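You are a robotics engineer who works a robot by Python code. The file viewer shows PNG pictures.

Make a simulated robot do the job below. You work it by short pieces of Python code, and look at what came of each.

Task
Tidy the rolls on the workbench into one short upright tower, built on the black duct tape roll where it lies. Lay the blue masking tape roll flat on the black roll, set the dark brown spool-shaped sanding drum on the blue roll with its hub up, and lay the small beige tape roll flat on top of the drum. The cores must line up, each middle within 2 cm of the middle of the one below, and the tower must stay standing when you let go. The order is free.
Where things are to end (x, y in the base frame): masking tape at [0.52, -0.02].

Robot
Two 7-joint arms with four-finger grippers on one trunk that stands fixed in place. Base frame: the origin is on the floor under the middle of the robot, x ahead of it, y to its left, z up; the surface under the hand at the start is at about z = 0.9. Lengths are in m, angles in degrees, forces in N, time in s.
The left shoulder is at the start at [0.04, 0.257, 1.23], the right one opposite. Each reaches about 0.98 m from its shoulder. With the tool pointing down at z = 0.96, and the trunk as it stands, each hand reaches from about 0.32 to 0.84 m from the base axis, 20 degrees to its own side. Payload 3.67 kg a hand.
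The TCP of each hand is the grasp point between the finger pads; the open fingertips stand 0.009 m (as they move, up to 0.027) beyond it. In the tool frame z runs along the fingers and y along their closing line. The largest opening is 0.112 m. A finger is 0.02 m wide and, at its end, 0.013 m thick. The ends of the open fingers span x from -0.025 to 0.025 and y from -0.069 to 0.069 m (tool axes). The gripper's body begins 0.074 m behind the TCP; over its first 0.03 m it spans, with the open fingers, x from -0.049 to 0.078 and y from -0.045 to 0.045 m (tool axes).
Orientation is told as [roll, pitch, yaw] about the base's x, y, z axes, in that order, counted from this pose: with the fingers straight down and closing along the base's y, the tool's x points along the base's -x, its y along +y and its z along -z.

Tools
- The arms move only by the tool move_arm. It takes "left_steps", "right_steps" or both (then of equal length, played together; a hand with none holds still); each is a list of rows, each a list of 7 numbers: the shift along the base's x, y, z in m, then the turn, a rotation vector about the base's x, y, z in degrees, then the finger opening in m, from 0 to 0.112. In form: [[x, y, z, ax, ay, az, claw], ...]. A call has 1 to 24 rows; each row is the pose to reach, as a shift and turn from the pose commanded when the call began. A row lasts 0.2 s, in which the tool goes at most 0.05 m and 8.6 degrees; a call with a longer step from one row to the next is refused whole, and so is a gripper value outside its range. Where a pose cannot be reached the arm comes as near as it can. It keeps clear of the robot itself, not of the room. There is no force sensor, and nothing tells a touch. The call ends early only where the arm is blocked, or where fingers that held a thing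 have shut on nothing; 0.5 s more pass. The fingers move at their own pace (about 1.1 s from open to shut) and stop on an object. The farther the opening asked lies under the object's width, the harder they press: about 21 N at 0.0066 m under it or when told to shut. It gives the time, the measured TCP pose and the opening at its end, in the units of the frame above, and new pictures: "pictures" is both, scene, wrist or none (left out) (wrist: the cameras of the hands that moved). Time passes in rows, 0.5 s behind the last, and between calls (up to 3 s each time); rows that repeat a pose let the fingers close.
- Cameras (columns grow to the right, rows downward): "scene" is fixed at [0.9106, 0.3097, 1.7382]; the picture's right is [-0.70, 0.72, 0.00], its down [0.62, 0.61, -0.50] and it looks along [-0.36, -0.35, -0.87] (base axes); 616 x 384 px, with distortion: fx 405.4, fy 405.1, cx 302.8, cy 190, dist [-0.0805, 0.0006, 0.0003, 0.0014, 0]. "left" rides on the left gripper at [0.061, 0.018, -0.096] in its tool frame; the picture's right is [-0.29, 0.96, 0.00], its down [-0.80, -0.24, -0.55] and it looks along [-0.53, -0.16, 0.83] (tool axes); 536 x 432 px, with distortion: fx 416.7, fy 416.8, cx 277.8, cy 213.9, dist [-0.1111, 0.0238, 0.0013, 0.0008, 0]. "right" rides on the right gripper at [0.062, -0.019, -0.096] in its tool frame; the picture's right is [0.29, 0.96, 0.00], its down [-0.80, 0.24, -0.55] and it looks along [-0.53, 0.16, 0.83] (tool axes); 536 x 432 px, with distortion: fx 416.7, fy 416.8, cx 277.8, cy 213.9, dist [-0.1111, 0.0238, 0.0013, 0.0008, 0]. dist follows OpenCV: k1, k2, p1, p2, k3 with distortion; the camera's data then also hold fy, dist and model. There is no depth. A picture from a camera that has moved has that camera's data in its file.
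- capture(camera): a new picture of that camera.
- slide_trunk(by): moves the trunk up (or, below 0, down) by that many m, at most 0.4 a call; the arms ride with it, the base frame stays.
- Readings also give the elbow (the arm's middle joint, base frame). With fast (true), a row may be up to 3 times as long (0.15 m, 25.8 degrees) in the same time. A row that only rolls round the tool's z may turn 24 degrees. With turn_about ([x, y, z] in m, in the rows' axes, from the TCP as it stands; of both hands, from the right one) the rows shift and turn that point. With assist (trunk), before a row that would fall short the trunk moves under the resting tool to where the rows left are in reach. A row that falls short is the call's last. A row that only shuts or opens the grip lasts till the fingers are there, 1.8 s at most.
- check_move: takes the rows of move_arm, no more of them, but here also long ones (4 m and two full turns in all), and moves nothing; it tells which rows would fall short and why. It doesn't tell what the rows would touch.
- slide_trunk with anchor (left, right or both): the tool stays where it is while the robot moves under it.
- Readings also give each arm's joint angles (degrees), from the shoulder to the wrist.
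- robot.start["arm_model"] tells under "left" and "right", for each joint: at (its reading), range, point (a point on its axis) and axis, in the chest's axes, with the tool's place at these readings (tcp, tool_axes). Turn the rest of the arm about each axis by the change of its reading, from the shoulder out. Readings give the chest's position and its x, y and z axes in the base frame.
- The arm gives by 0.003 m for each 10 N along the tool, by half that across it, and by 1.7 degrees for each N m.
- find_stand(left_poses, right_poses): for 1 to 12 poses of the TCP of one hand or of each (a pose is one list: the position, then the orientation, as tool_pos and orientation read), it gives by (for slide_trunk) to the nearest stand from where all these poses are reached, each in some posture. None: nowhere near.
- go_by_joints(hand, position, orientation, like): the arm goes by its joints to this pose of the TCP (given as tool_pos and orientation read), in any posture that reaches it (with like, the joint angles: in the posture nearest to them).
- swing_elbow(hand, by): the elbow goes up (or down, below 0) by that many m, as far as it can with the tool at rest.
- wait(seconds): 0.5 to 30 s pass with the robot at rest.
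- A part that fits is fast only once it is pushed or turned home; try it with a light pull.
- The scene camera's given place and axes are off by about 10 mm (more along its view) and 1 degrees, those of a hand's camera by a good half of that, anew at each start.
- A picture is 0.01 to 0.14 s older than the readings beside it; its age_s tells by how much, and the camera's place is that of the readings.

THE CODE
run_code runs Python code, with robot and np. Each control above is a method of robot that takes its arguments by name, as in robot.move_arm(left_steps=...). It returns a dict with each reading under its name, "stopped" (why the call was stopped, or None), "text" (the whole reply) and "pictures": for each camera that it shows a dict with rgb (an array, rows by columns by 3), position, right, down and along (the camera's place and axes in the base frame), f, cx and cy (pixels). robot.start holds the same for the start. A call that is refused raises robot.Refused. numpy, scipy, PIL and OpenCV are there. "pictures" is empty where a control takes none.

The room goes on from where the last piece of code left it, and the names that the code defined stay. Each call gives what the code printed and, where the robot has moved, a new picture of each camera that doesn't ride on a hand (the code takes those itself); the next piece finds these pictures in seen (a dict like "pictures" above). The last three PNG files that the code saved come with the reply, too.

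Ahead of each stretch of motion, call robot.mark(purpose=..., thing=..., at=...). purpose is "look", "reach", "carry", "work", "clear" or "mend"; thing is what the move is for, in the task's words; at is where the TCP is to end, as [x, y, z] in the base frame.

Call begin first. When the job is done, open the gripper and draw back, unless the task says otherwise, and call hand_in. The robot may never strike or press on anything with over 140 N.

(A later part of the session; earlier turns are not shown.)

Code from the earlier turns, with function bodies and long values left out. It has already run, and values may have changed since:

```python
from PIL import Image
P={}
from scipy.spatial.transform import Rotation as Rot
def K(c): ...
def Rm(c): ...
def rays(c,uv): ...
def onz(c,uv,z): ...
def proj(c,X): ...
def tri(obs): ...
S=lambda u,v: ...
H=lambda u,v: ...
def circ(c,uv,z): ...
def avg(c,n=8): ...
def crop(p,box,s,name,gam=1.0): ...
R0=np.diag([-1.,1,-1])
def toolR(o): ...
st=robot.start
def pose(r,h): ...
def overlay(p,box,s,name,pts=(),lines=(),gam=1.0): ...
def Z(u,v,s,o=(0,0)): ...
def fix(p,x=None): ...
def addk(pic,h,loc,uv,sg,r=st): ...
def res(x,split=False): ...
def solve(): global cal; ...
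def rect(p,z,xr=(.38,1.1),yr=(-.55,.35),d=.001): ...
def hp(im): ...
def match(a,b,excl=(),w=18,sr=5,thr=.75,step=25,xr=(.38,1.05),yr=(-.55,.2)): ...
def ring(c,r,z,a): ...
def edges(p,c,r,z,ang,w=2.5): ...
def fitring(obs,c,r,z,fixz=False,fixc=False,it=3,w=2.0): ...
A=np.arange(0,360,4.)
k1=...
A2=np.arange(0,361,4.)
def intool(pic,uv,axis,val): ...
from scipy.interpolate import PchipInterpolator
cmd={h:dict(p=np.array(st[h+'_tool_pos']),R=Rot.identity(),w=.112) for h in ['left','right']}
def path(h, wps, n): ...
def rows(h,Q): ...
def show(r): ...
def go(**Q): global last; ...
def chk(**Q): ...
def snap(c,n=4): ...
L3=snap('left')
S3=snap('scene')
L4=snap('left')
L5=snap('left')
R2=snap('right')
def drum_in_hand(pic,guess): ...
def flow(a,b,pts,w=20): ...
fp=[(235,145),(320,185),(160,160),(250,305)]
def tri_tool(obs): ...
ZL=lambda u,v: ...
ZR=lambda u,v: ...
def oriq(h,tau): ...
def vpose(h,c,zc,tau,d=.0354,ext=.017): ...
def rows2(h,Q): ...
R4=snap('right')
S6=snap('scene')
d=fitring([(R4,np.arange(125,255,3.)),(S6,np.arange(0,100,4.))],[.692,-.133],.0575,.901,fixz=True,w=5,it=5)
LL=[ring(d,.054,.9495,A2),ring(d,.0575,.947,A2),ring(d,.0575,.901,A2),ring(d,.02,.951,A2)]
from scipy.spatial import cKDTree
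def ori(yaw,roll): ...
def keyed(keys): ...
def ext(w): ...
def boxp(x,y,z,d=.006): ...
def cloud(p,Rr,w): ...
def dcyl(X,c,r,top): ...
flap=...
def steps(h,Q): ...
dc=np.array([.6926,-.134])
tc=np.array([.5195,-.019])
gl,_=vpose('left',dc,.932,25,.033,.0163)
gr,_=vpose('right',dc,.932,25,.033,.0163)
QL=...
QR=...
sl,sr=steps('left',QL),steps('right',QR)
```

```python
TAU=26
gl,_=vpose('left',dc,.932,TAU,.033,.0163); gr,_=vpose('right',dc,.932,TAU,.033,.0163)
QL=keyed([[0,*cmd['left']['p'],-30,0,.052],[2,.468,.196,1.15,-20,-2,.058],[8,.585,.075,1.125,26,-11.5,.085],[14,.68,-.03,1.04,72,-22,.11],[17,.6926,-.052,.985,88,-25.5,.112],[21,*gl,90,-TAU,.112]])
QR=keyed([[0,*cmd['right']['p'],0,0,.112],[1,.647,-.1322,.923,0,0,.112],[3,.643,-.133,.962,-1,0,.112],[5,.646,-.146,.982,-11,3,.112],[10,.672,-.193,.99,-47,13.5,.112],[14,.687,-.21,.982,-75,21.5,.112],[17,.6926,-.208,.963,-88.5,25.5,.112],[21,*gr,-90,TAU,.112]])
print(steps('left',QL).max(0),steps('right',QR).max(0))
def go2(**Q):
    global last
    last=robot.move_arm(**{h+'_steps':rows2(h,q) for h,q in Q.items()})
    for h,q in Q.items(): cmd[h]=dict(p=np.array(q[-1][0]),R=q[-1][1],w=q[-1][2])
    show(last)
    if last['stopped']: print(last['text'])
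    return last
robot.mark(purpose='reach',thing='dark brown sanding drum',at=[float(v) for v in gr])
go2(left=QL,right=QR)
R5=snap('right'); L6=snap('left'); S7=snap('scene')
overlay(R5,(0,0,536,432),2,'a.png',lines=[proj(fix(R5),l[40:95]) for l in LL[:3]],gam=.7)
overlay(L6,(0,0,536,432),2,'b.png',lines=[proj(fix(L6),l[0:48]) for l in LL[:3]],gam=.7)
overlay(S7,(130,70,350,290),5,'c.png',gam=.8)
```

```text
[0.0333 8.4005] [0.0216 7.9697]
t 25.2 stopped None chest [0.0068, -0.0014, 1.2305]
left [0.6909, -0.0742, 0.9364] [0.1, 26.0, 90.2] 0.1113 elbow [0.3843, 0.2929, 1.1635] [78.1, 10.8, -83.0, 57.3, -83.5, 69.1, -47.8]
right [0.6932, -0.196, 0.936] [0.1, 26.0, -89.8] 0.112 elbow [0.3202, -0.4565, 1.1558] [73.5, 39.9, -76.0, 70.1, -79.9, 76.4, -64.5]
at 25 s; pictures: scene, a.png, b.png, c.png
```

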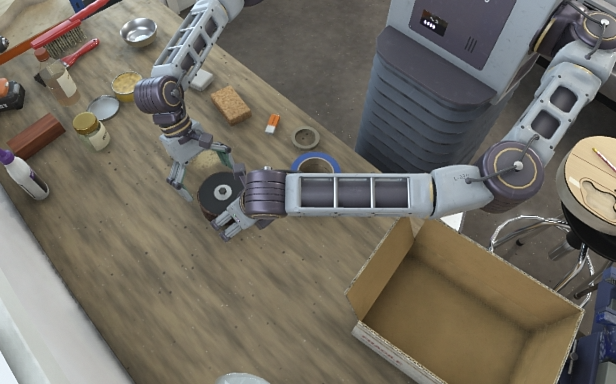

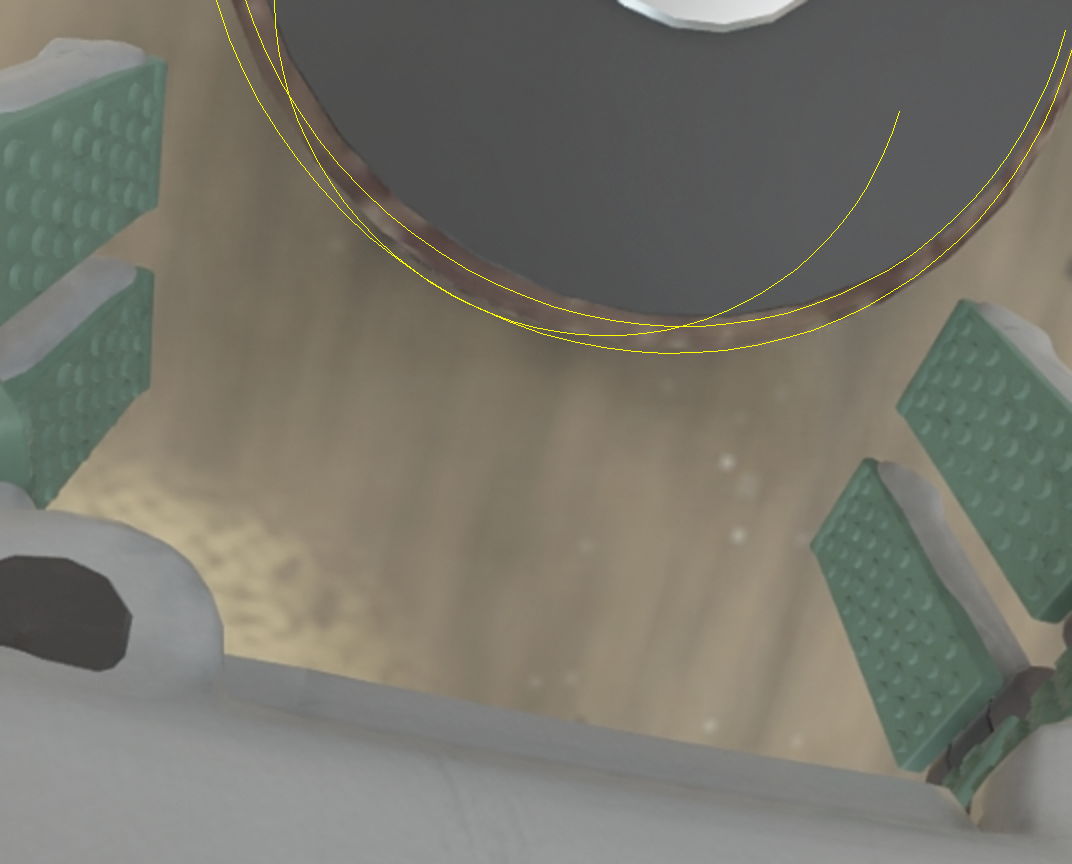

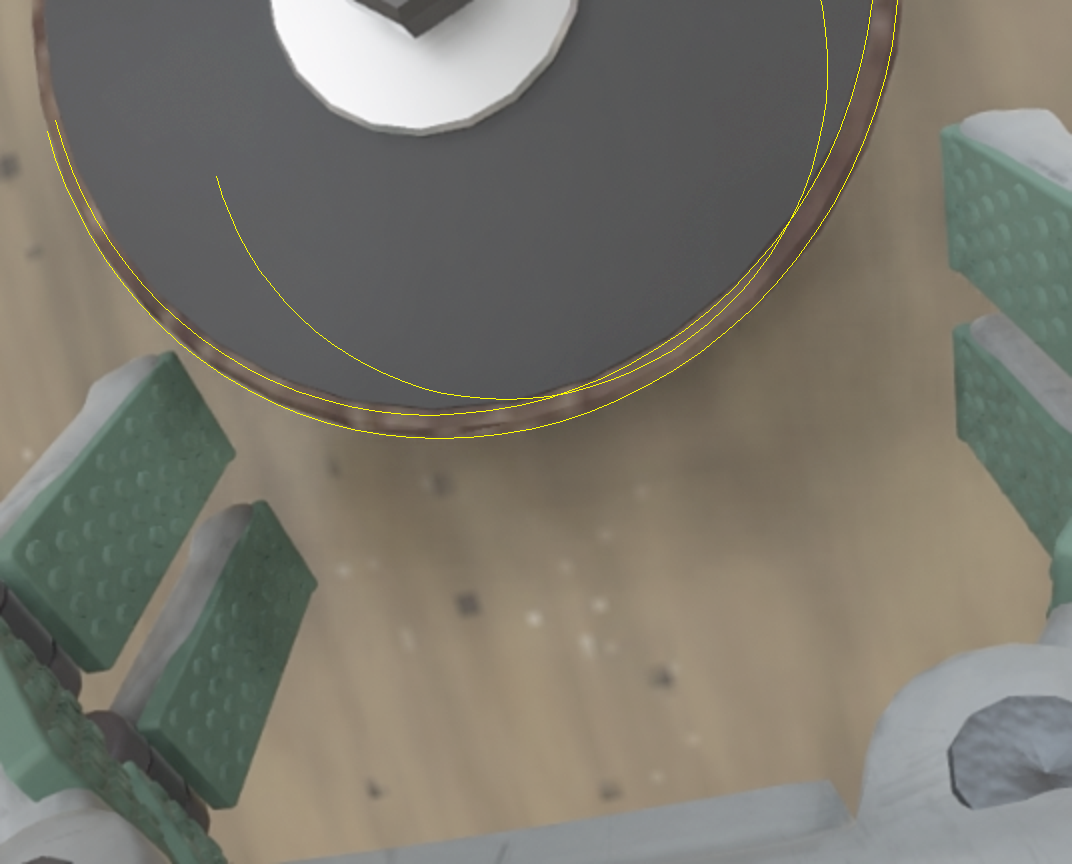

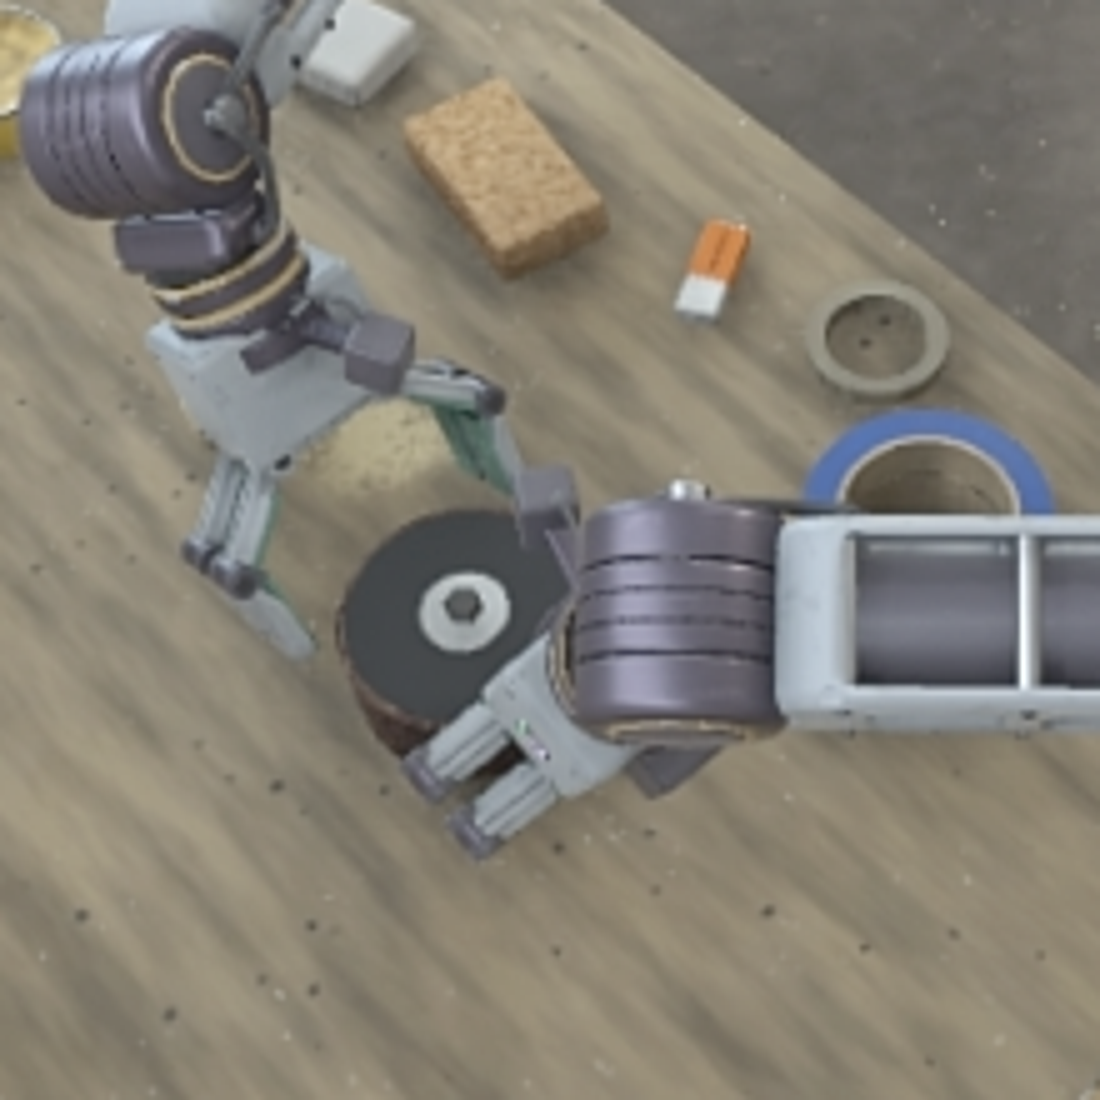

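```python
robot.mark(purpose='reach',thing='dark brown sanding drum',at=[float(v) for v in gr])
go2(left=[(gl,cmd['left']['R'],.08)],right=[(gr,cmd['right']['R'],.08)])
R6=snap('right'); L7=snap('left'); S8=snap('scene')
def both(l,r,name,LL=()):
    a=overlay(l,(0,0,536,432),2,None,lines=[proj(fix(l),x[0:48]) for x in LL],gam=.7); b=overlay(r,(0,0,536,432),2,None,lines=[proj(fix(r),x[44:91]) for x in LL],gam=.7)
    im=Image.new('RGB',(2144,864)); im.paste(a,(0,0)); im.paste(b,(1072,0)); im.resize((1608,648),Image.LANCZOS).save(name)
both(L7,R6,'a.png',LL[:2])
w1=fitring([(S8,A)],dc,.02,.951,fixz=True)
w2=fitring([(L7,np.arange(0,150,3.))],dc,.0575,.947,fixz=True,w=4)
w3=fitring([(R6,np.arange(220,330,3.))],dc+[.001,0],.0575,.947,fixz=True,w=4)
```

```text
t 26.0 stopped None chest [0.0069, -0.0012, 1.2305]
left [0.691, -0.0722, 0.9369] [0.1, 26.1, 90.4] 0.0935 elbow [0.3843, 0.2929, 1.1635] [78.2, 10.9, -82.9, 57.3, -83.4, 69.1, -47.7]
right [0.6933, -0.1984, 0.9373] [-0.2, 26.1, -89.7] 0.0922 elbow [0.3194, -0.458, 1.1575] [73.6, 39.8, -75.9, 69.8, -79.7, 76.7, -64.8]
[ 0.6921 -0.1341  0.0198  0.951 ] mad 0.00024 91
[ 0.691  -0.1357  0.0578  0.947 ] mad 8e-05 40
[ 0.6947 -0.1284  0.0619  0.947 ] mad 0.00018 28
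at 26 s; pictures: scene, a.png
```

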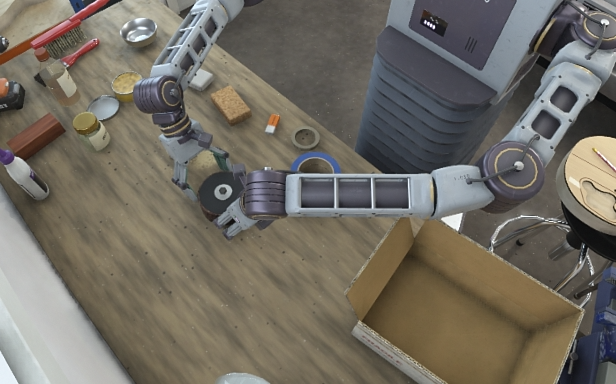

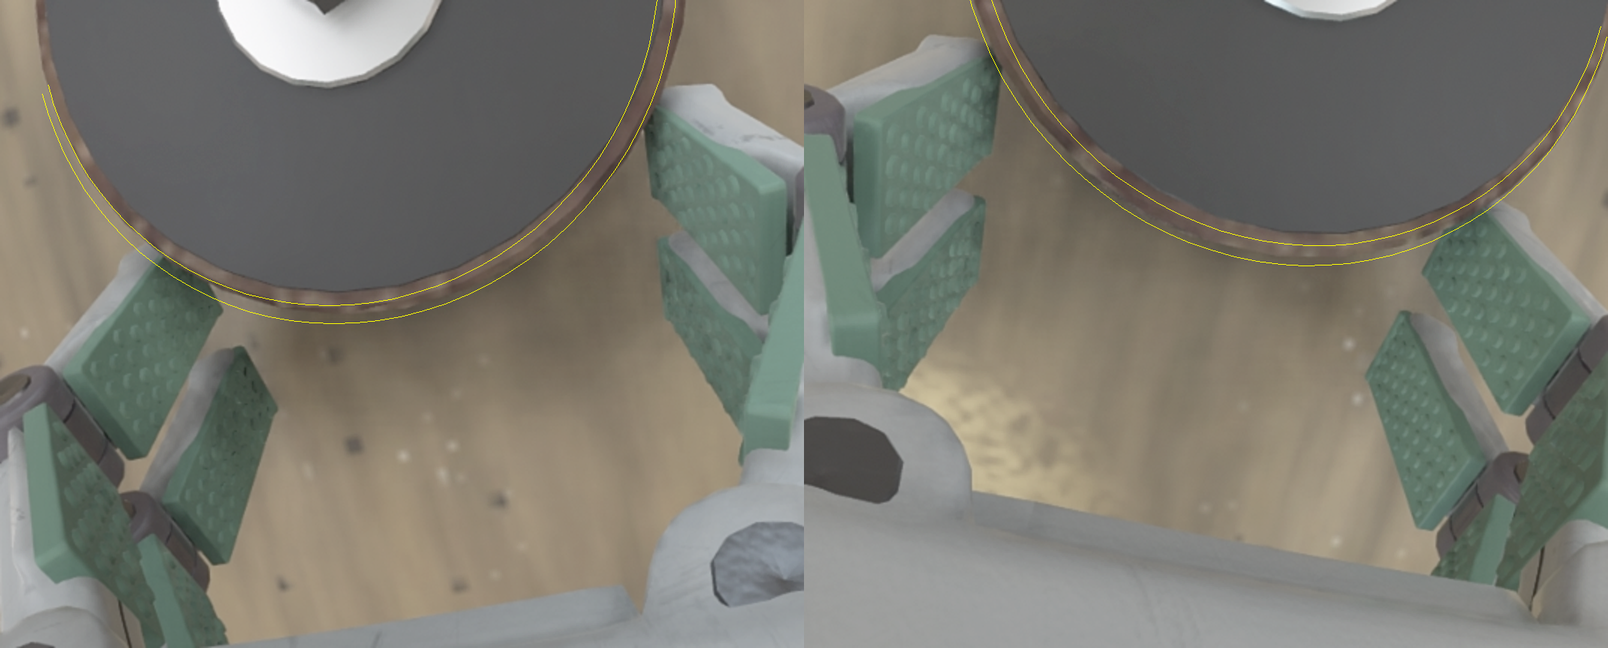

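```python
Rl,Rr_=cmd['left']['R'],cmd['right']['R']
def pair(D,w=.08): return dict(left=[(gl+np.array(d),Rl,w) for d in D],right=[(gr+np.array(d),Rr_,w) for d in D])
Dend=np.r_[tc-[.6921,-.1341],.072]
robot.mark(purpose='carry',thing='dark brown sanding drum',at=[float(v) for v in gr+Dend])
go2(**pair([[0,0,.004],[0,0,.013],[-.001,.0007,.023],[-.003,.002,.03]]))
R7=snap('right'); L8=snap('left'); S9=snap('scene')
both(L8,R7,'a.png')
flow(L7,L8,[(210,50),(330,170),(120,175)]); flow(R6,R7,[(220,120),(440,135)])
```

```text
t 27.3 stopped None chest [0.0071, -0.0015, 1.2305]
left [0.6886, -0.0685, 0.9661] [0.0, 25.9, 90.4] 0.0935 elbow [0.385, 0.2952, 1.176] [80.2, 12.2, -82.3, 59.9, -83.0, 71.0, -45.6]
right [0.6896, -0.1961, 0.9668] [-0.1, 25.8, -89.7] 0.0922 elbow [0.3209, -0.4635, 1.165] [75.5, 40.6, -75.3, 71.9, -79.5, 78.8, -62.6]
(210, 50) -0.2 0.2 1.0
(330, 170) -0.4 0.2 0.4
(120, 175) -0.2 -0.2 0.99
(220, 120) -0.6 -0.2 0.84
(440, 135) 0.2 -0.2 0.98
at 27 s; pictures: scene, a.png
```

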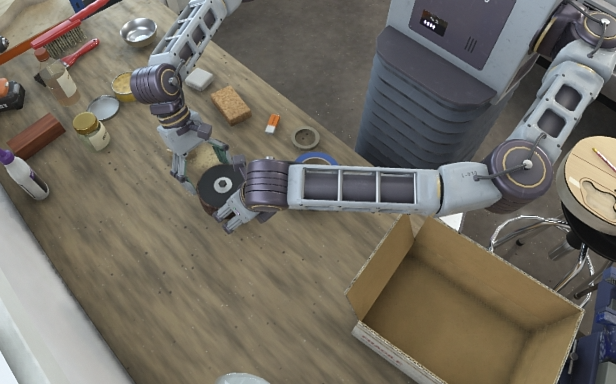

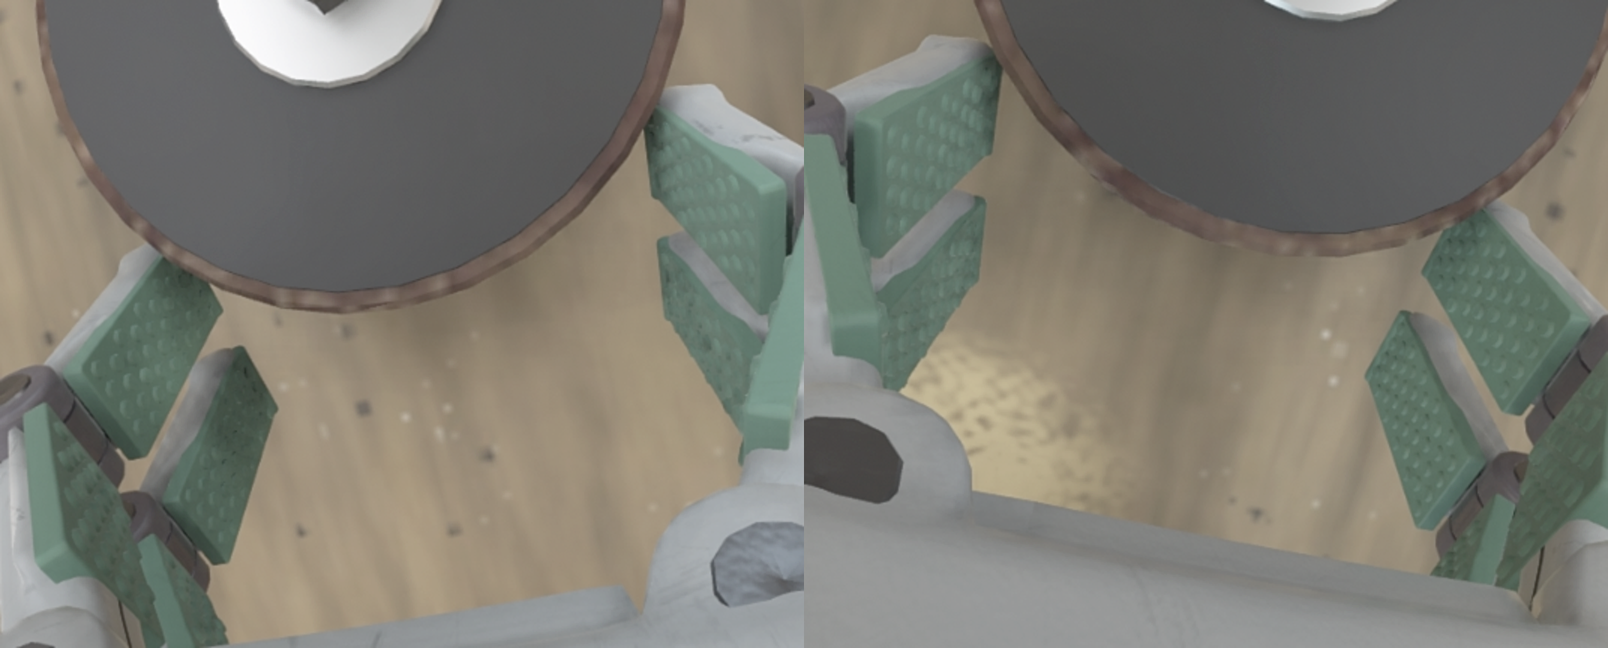

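```python
def curve(W,n,a=.22,b=.3):
    W=np.array(W,float); s=np.r_[0,np.cumsum(np.linalg.norm(np.diff(W,axis=0),axis=1))]
    t=(np.arange(n)+.5)/n; v=np.minimum(1,np.minimum(t/a,(1-t)/b)); return PchipInterpolator(s,W)(np.cumsum(v)/v.sum()*s[-1])
e=Dend[:2]
D=curve([[-.003,.002,.03],[*(e*.1),.075],[*(e*.35),.103],[*(e*.8),.103],[*e,.087]],17)
print([round(float(dcyl(cloud(gl+d,Rl,.093),tc,.0575,.972)),3) for d in D])
print([round(float(cKDTree(cloud(gl+d,Rl,.093)).query(flap)[0].min()),3) for d in D[-4:]])
robot.mark(purpose='carry',thing='dark brown sanding drum',at=[float(v) for v in gr+Dend])
go2(**pair(D))
R8=snap('right'); L9=snap('left'); S10=snap('scene')
TL=[ring(tc,.056,.9715,A2),ring(k1,.057,.8986,A2)]
both(L9,R8,'a.png',TL)
flow(L7,L9,[(210,50),(120,175)]); flow(R6,R8,[(220,120),(440,135)])
overlay(S10,(240,90,400,240),7,'b.png',lines=[proj(fix(S10),l) for l in TL+[ring(tc,.0575,.947+.087,A2),ring(tc,.02,.951+.087,A2)]],gam=.7)
```

```text
[0.045, 0.046, 0.049, 0.046, 0.04, 0.038, 0.04, 0.041, 0.041, 0.041, 0.041, 0.041, 0.04, 0.038, 0.038, 0.038, 0.038]
[0.076, 0.07, 0.066, 0.065]
t 31.0 stopped None chest [0.0063, 0.0003, 1.2305]
left [0.5198, 0.0456, 1.0252] [0.0, 25.8, 90.5] 0.0935 elbow [0.306, 0.4845, 1.1974] [81.7, 45.4, -81.2, 109.6, -83.1, 71.4, -27.4]
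right [0.5185, -0.0819, 1.023] [-0.2, 25.8, -90.4] 0.0911 elbow [0.2864, -0.5063, 1.1891] [78.4, 50.1, -77.4, 111.0, -82.6, 73.6, -31.1]
(210, 50) -0.3 -0.7 1.0
(120, 175) 0.2 -0.6 0.97
(220, 120) 2.6 -0.6 0.66
(440, 135) 1.3 -3.6 0.77
at 31 s; pictures: scene, a.png, b.png
```

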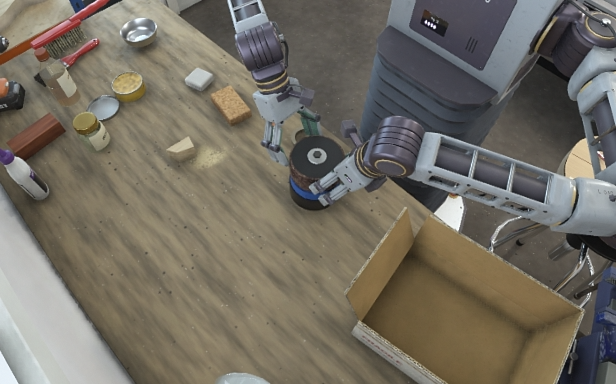

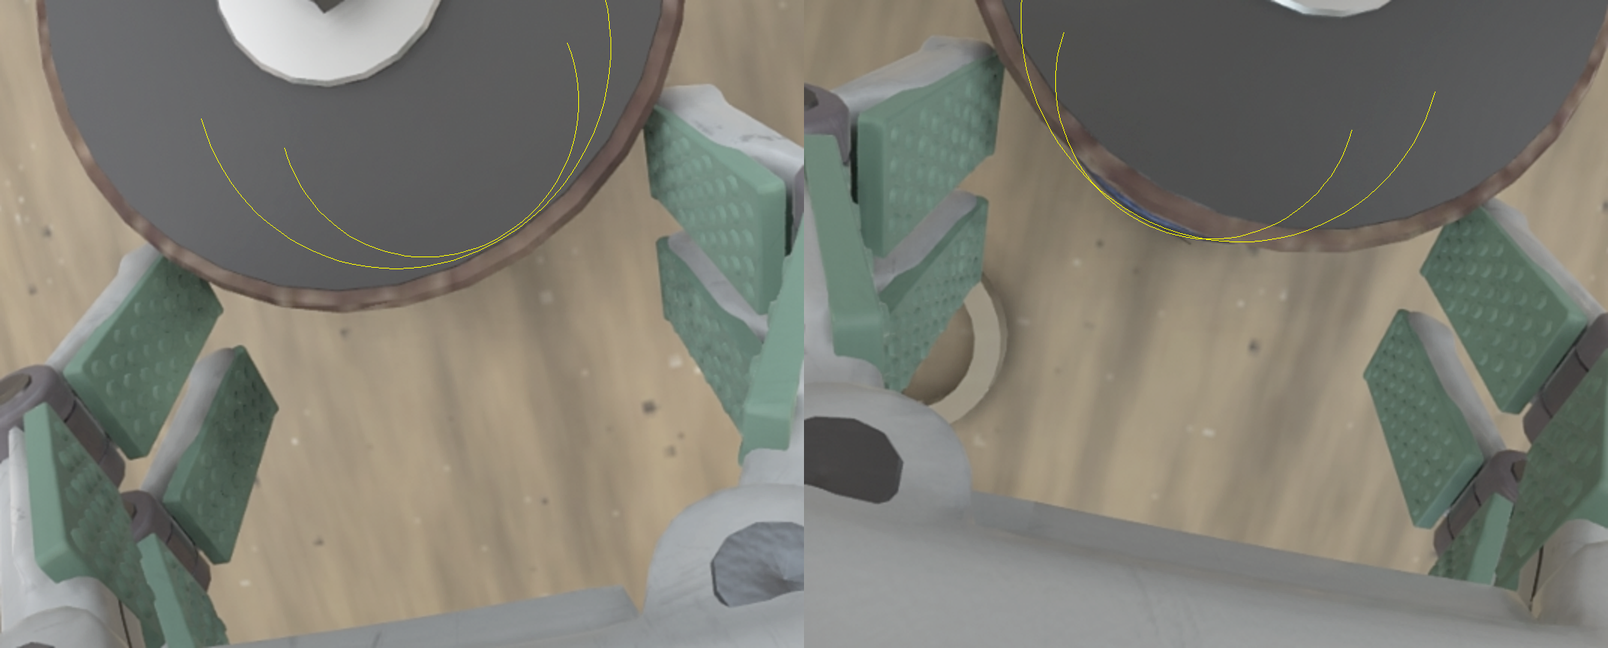

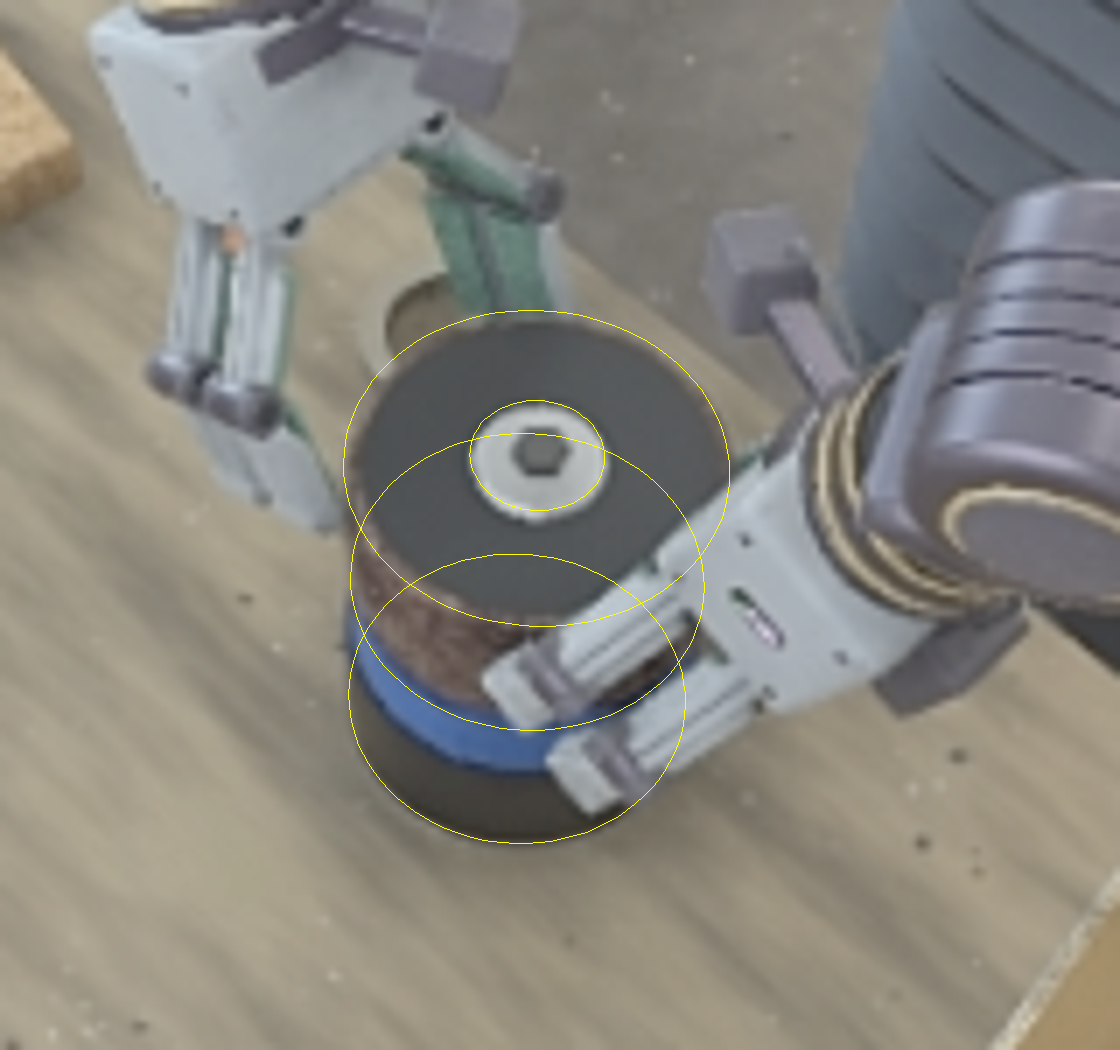

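```python
Df=np.array([e[0]-.0007,e[1]-.0015,.0705])
robot.mark(purpose='carry',thing='dark brown sanding drum',at=[float(v) for v in gr+Df])
go2(**pair(curve([D[-1],Df],4)))
R9=snap('right'); L10=snap('left'); S11=snap('scene')
flow(L9,L10,[(210,50),(120,175)]); flow(R8,R9,[(220,120),(440,135)])
fitring([(S11,A)],tc,.02,1.023,fixz=True)
overlay(S11,(240,90,400,240),7,'b.png',gam=.7)
# plan: left clears, right goes on to the beige roll
bg=np.array([.4309,-.1373])
pl,pr=cmd['left']['p'],cmd['right']['p']
QL=keyed([[0,*pl,90,-TAU,.112],[2,pl[0],pl[1]+.012,1.035,90,-TAU,.112],[5,pl[0]-.005,.085,1.11,90,-22,.112],[8,.51,.16,1.16,90,-15,.112],[10,.51,.19,1.165,90,-13,.112]])
QR=keyed([[0,*pr,-90,TAU,.112],[2,pr[0],pr[1]-.028,1.02,-88,25,.112],[5,.505,-.155,1.035,-67,19,.112],[10,.452,-.168,1.02,-27,7,.102],[14,.432,-.147,.99,5,0.5,.096],[17,*bg,.965,15,0,.096]])
print(steps('left',QL).max(0),steps('right',QR).max(0))
print([(round(float(dcyl(cloud(*a),tc,.0575,1.023)),3),round(float(cKDTree(cloud(*a)).query(flap)[0].min()),3)) for a in QL])
print([round(float(dcyl(cloud(*a),tc,.0575,1.023)),3) for a in QR+[(np.r_[bg,.924],ori(15,0),.096)]])
print(robot.check_move(left_steps=rows2('left',QL+QL[-1:]*7),right_steps=rows2('right',QR))['text'])
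```

```text
t 32.2 stopped None chest [0.0056, -0.0011, 1.2305]
left [0.5172, 0.046, 1.011] [0.1, 26.1, 90.1] 0.0932 elbow [0.306, 0.4813, 1.1921] [80.4, 45.6, -81.7, 109.7, -83.9, 70.2, -28.3]
right [0.5197, -0.0861, 1.0114] [0.0, 26.2, -89.6] 0.0881 elbow [0.2839, -0.5093, 1.1824] [77.1, 50.6, -77.8, 111.0, -83.2, 72.4, -32.7]
(210, 50) -0.3 -1.1 1.0
(120, 175) 0.4 -0.3 0.98
(220, 120) -3.2 -12.4 0.86
(440, 135) -2.7 -7.8 0.84
[ 0.5177 -0.0185  0.02    1.023 ] mad 0.00027 91
[0.0344 2.6902] [0.0195 9.2804]
[(0.011, 0.059), (0.021, 0.06), (0.042, 0.065), (0.069, 0.08), (0.095, 0.098), (0.12, 0.087), (0.148, 0.079), (0.169, 0.079), (0.183, 0.081), (0.191, 0.083)]
[0.016, 0.027, 0.035, 0.041, 0.041, 0.035, 0.028, 0.026, 0.032, 0.041, 0.041, 0.032, 0.028, 0.03, 0.031, 0.033, 0.029, 0.024]
every row is in reach
at 32 s; pictures: scene, b.png
```

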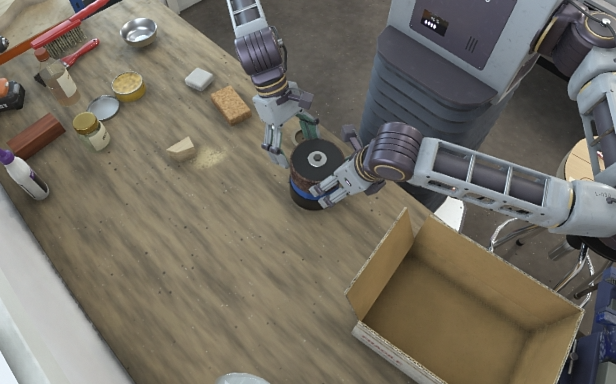

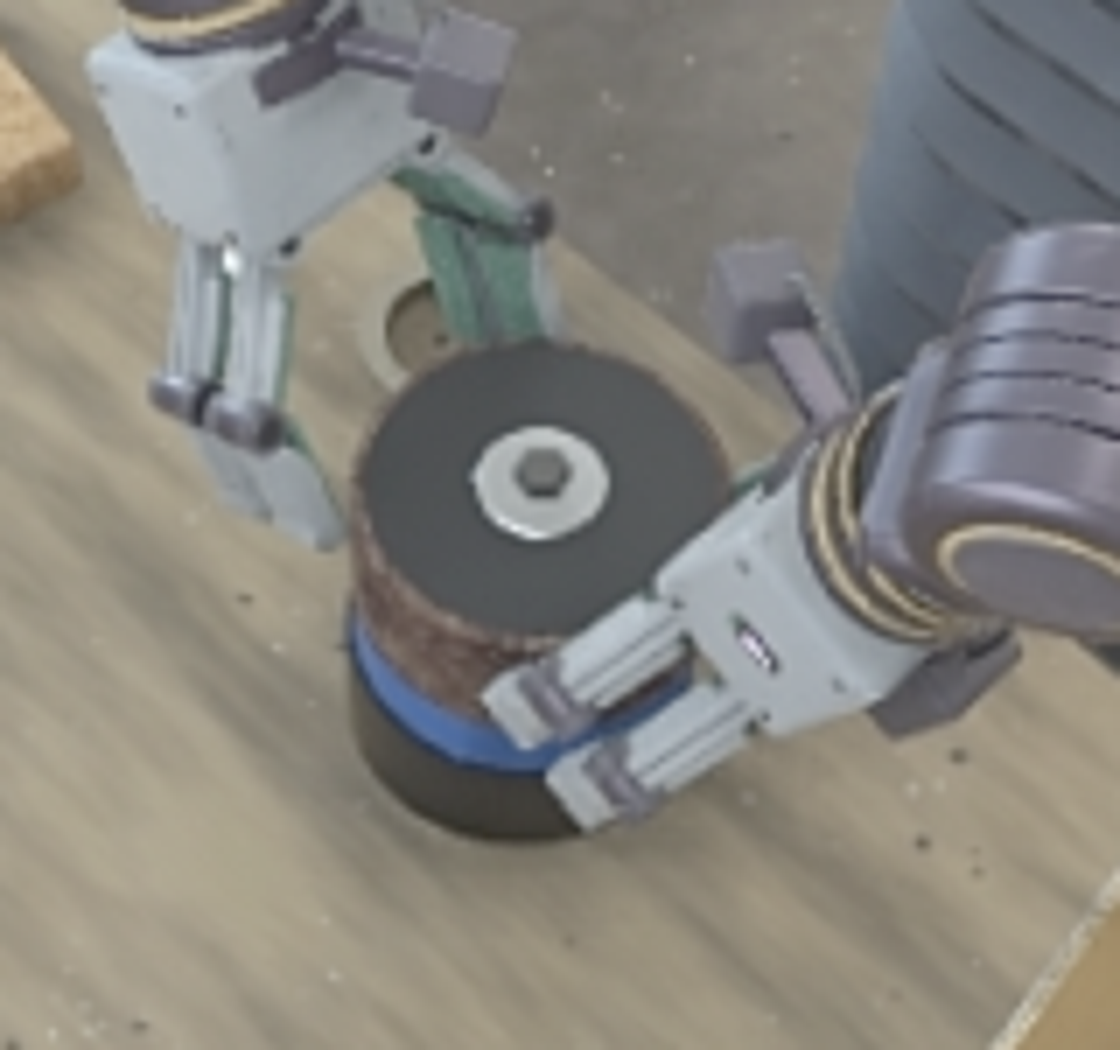

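```python
robot.mark(purpose='clear',thing='dark brown sanding drum',at=[.51,.19,1.165])
go2(left=[(pl,Rl,.112)]+QL,right=[(pr,Rr_,.112)]*(len(QL)+1))
QR=keyed([[0,*pr,-90,TAU,.112],[2,pr[0],pr[1]-.028,1.02,-87,25,.112],[5,.505,-.158,1.038,-66,19,.112],[10,.455,-.17,1.025,-30,8,.102],[14,.433,-.151,.997,-1,1.5,.096],[18,*bg,.962,12,0,.096]])
print(steps('right',QR).max(0),[round(float(dcyl(cloud(*a),tc,.0575,1.023)),3) for a in QR+[(np.r_[bg,.924],ori(12,0),.096)]])
if not last['stopped']:
    robot.mark(purpose='reach',thing='small beige tape roll',at=[*map(float,bg),.924])
    go2(right=QR)
R10=snap('right'); S12=snap('scene')
BL=[ring(bg,.036,.9097,A2),ring(bg,.027,.9097,A2),ring(bg,.036,.8986,A2)]
overlay(R10,(0,0,536,432),3,'a.png',lines=[proj(fix(R10),l) for l in BL],gam=.8)
overlay(S12,(240,90,400,240),7,'b.png',gam=.7)
wc=fitring([(S12,A)],tc,.02,1.023,fixz=True)
```

```text
t 35.9 stopped None chest [0.0065, 0.0017, 1.2329]
left [0.5078, 0.1922, 1.1667] [-0.1, 13.2, 90.0] 0.112 elbow [0.2571, 0.5325, 1.2636] [95.1, 56.7, -74.7, 109.8, -73.2, 96.2, -33.5]
right [0.5191, -0.083, 1.0073] [-0.1, 26.2, -90.2] 0.1116 elbow [0.2815, -0.5064, 1.1819] [76.7, 50.6, -78.2, 111.1, -83.9, 71.8, -32.2]
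[0.0205 8.3936] [0.015, 0.026, 0.035, 0.043, 0.045, 0.038, 0.032, 0.03, 0.033, 0.04, 0.043, 0.038, 0.031, 0.028, 0.028, 0.029, 0.03, 0.027, 0.024]
t 39.8 stopped None chest [0.0058, -0.0001, 1.2284]
left [0.5078, 0.1921, 1.1667] [-0.2, 13.2, 90.0] 0.112 elbow [0.2571, 0.5325, 1.2636] [96.2, 56.7, -75.5, 109.6, -72.6, 96.2, -33.6]
right [0.43, -0.1357, 0.9631] [0.2, 0.2, 12.2] 0.0948 elbow [0.2788, -0.51, 1.1855] [79.5, 51.2, -85.8, 125.0, -97.6, 90.4, -118.7]
[ 0.518  -0.0173  0.0202  1.023 ] mad 0.00023 91
at 40 s; pictures: scene, a.png, b.png
```

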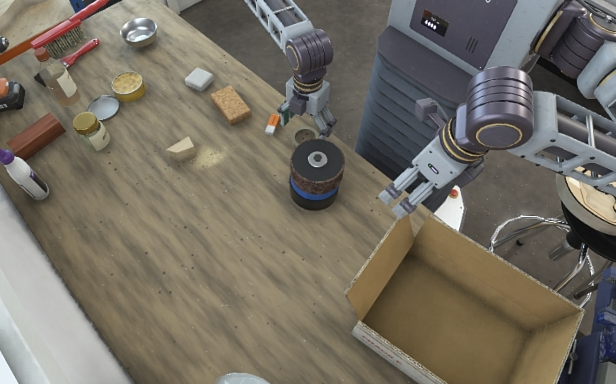

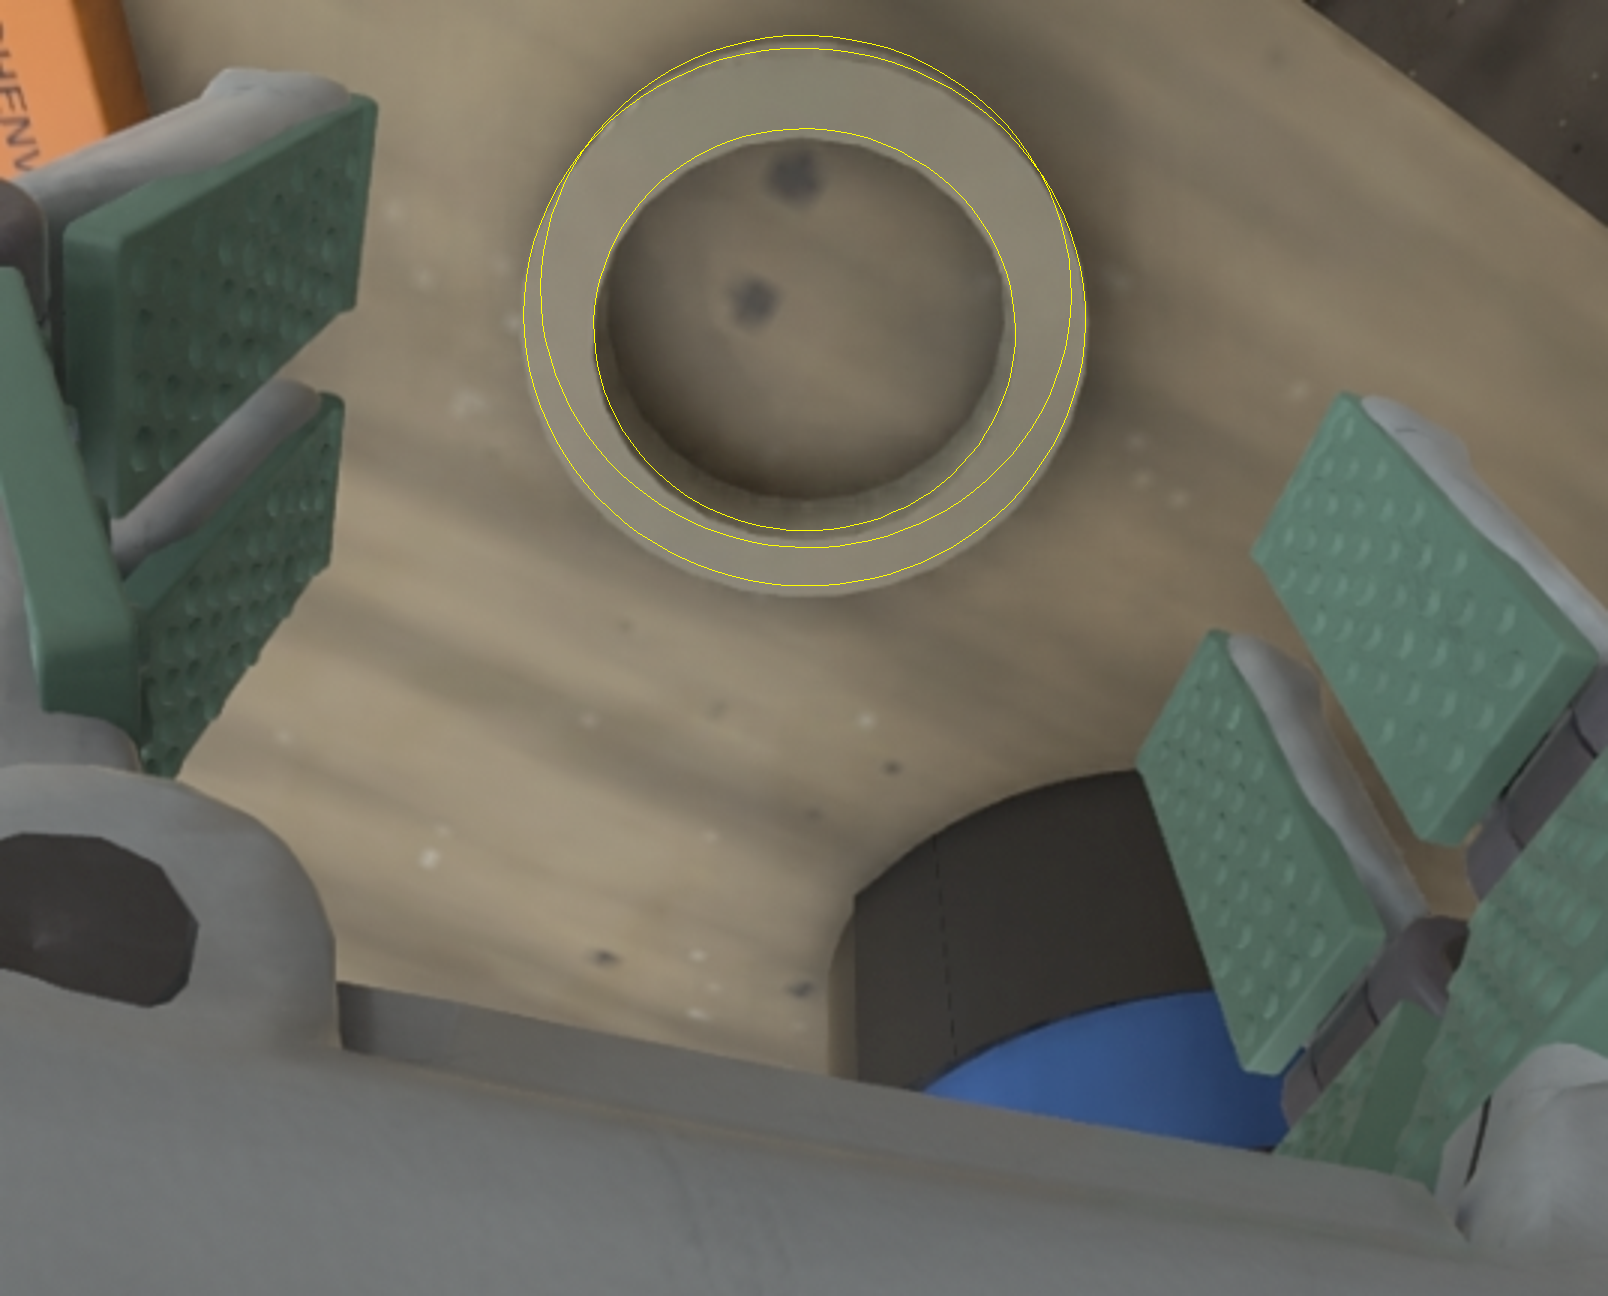

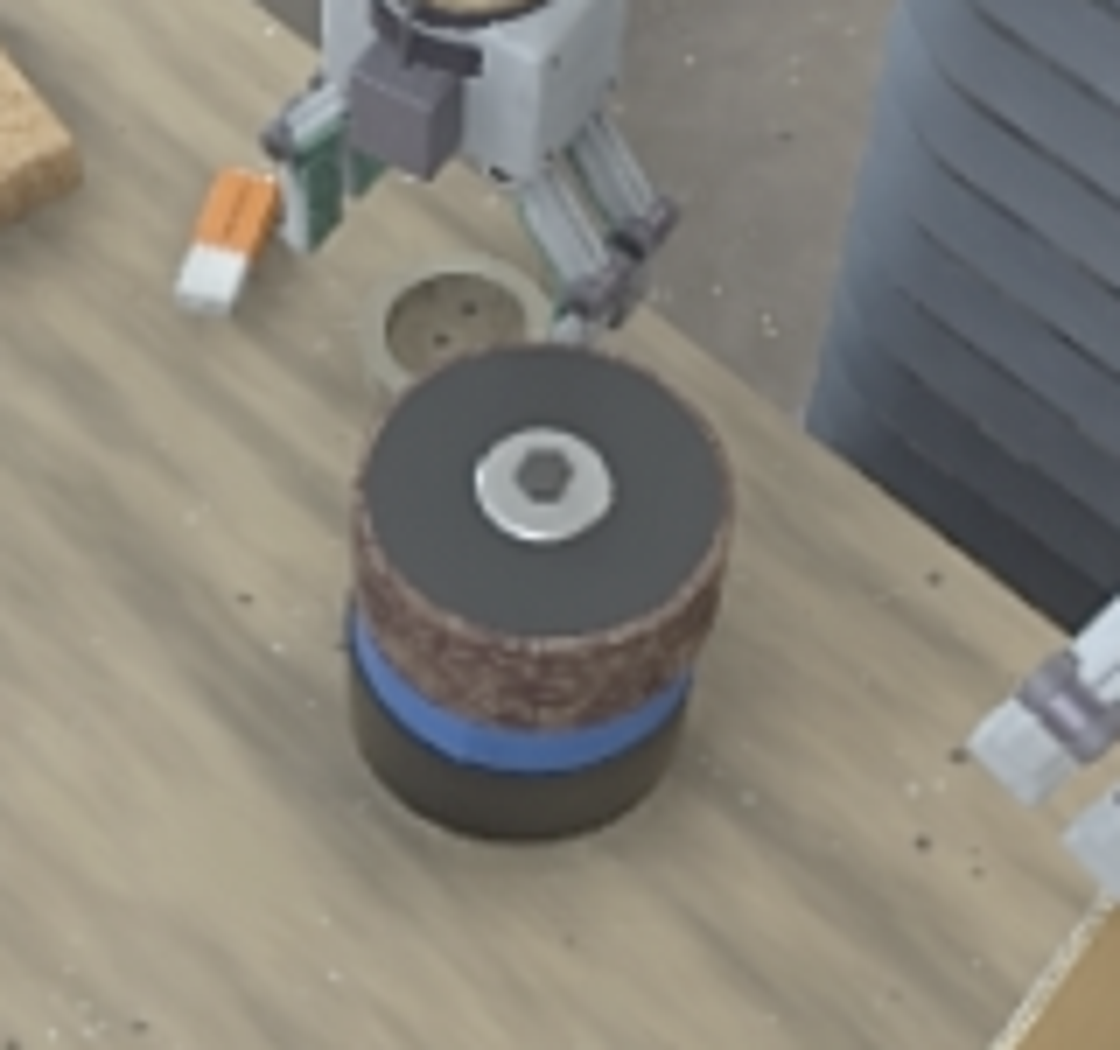

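```python
print(intool(R10,[Z(378,100,3),Z(1341,392,3)],0,.025),intool(R10,[Z(378,100,3),Z(331,565,3)],1,-.0474),intool(R10,[Z(1341,392,3),Z(1135,765,3)],1,.0474))
print(intool(L4,[H(453,228)],0,.025))
g=fitring([(R10,A),(P['scene'],A),(L3,np.arange(-50,60,4.)),(L5,np.arange(-150,-20,4.))],bg+[.0007,0],.036,.91,w=3)
g2=fitring([(R10,A)],bg+[.001,.0005],.027,.91,fixz=True,w=3)
g3=fitring([(R10,np.arange(-40,100,3.))],g2[:2],.027,.8995,fixc=True,w=3)
m=match(P['scene'],R10,[(.52,-.02,.09),(.43,-.137,.06)],thr=.6,step=12,xr=(.36,.7),yr=(-.3,0))
```

```text
[[ 0.025  -0.0476  0.0143]
 [ 0.025   0.0465  0.0141]] [[ 0.0252 -0.0474  0.0135]
 [-0.0244 -0.0474  0.0143]] [[ 0.0246  0.0474  0.0158]
 [-0.0256  0.0474  0.0157]]
[[ 0.025  -0.012   0.0264]]
[ 0.4317 -0.1367  0.036   0.9103] mad 0.00038 197
[ 0.432  -0.1369  0.0271  0.91  ] mad 8e-05 90
[ 0.432  -0.1369  0.027   0.8981] mad 9e-05 49
14 [0.0016 0.0006] [0.0002 0.0004]
at 40 s; pictures: none, as the robot has not moved
```

```python
gb=[.4325,-.138,.9218]
robot.mark(purpose='reach',thing='small beige tape roll',at=gb)
go(right=np.r_[path('right',[[*gb,12,.09]],4),[[*gb,12,.062]]])
R11=snap('right')
g4=fitring([(R11,A)],[.432,-.137],.027,.9103,fixz=True,w=6,it=5)
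p,R=R11['tool']; off=(np.array([g4[0],g4[1],.9103])-p)@R; print(off)
overlay(R11,(0,0,536,432),2,'a.png',lines=[proj(fix(R11),ring(g4,r,.9103,A2)) for r in (.027,.036)],gam=.8)
```

```text
t 42.1 stopped None chest [0.0056, 0.0001, 1.2285]
left [0.5078, 0.1922, 1.1667] [-0.1, 13.2, 90.0] 0.112 elbow [0.2571, 0.5325, 1.2636] [96.2, 56.7, -75.5, 109.6, -72.6, 96.2, -33.6]
right [0.4315, -0.1362, 0.9236] [0.1, 0.1, 12.2] 0.0694 elbow [0.2824, -0.5073, 1.1741] [76.4, 50.7, -88.3, 123.6, -102.2, 87.4, -119.2]
[ 0.4312 -0.1383  0.0268  0.9103] mad 8e-05 90
[ 0.0007 -0.002   0.0133]
at 42 s; pictures: scene, a.png
```

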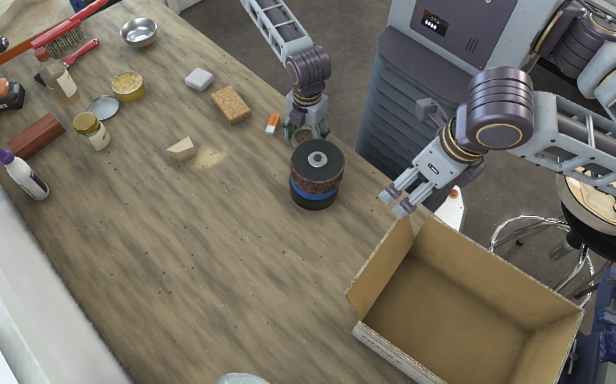

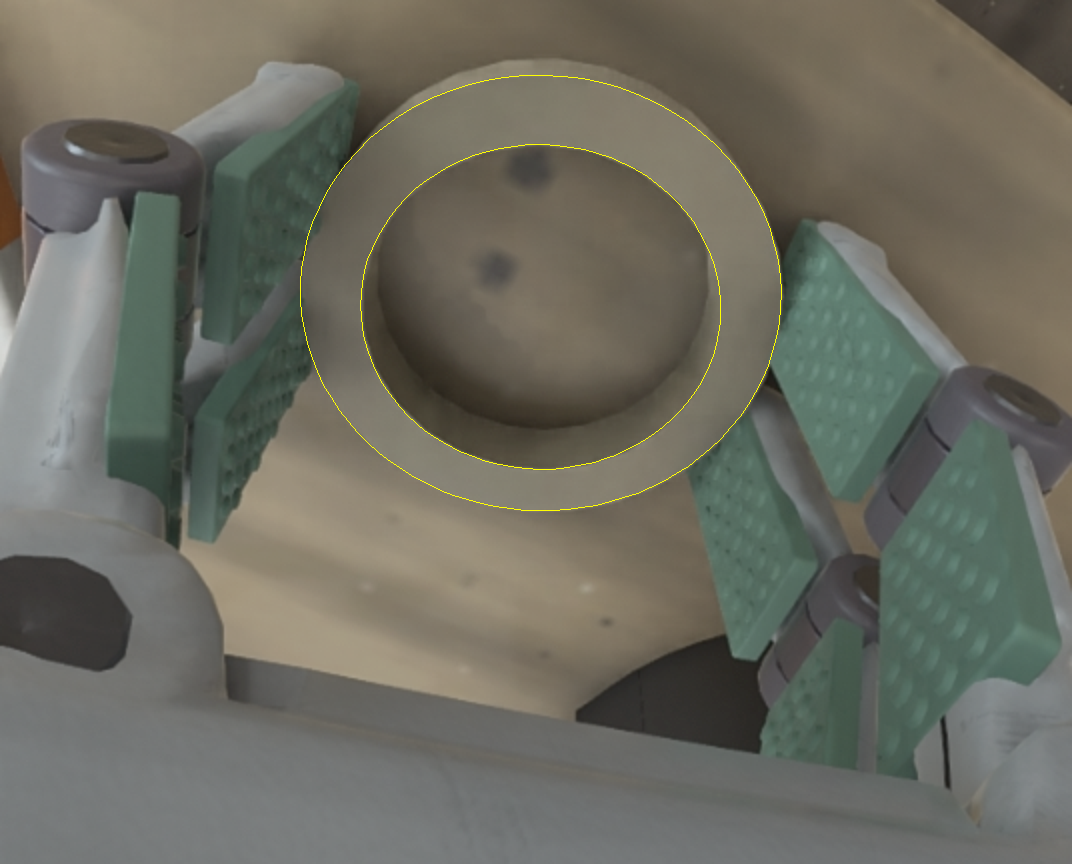

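```python
tb=[.5185,-.0165]
Q=path('right',[[.431,-.139,1.0,12,.062],[.44,-.125,1.06,12,.062],[.485,-.062,1.085,12,.062],[*tb,1.063,12,.062]],12)
print([round(float(dcyl(cloud(q[:3],ori(12,0),.07),tc,.0575,1.023)),3) for q in Q])
robot.mark(purpose='carry',thing='small beige tape roll',at=[*tb,1.045])
go(right=Q)
R12=snap('right'); S13=snap('scene')
p,R=R12['tool']; bc=p+R@off
g5=fitring([(R12,A)],bc[:2],.027,bc[2],fixz=True,w=4)
w5=fitring([(R12,np.arange(-100,100,3.))],wc[:2],.02,1.023,fixz=True,w=8,it=6)
overlay(R12,(0,0,536,432),2,'a.png',lines=[proj(fix(R12),l) for l in [ring(g5,.027,g5[3],A2),ring(w5,w5[2],1.023,A2),ring(w5,.0575,1.019,A2)]],gam=.8)
```

```text
[0.024, 0.025, 0.037, 0.037, 0.036, 0.029, 0.032, 0.039, 0.036, 0.028, 0.02, 0.018]
t 45.6 stopped None chest [0.0055, 0.0022, 1.2275]
left [0.509, 0.1911, 1.1675] [-0.1, 13.2, 90.0] 0.112 elbow [0.2549, 0.5327, 1.2618] [96.3, 56.7, -75.4, 109.6, -72.5, 96.3, -33.5]
right [0.5204, -0.0146, 1.0653] [-0.2, 0.0, 12.2] 0.0694 elbow [0.3685, -0.385, 1.229] [89.4, 26.6, -81.1, 99.8, -89.3, 98.6, -119.0]
[ 0.5191 -0.0164  0.0266  1.052 ] mad 9e-05 88
[ 0.5185 -0.0165  0.0197  1.023 ] mad 0.00011 68
at 46 s; pictures: scene, a.png
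```

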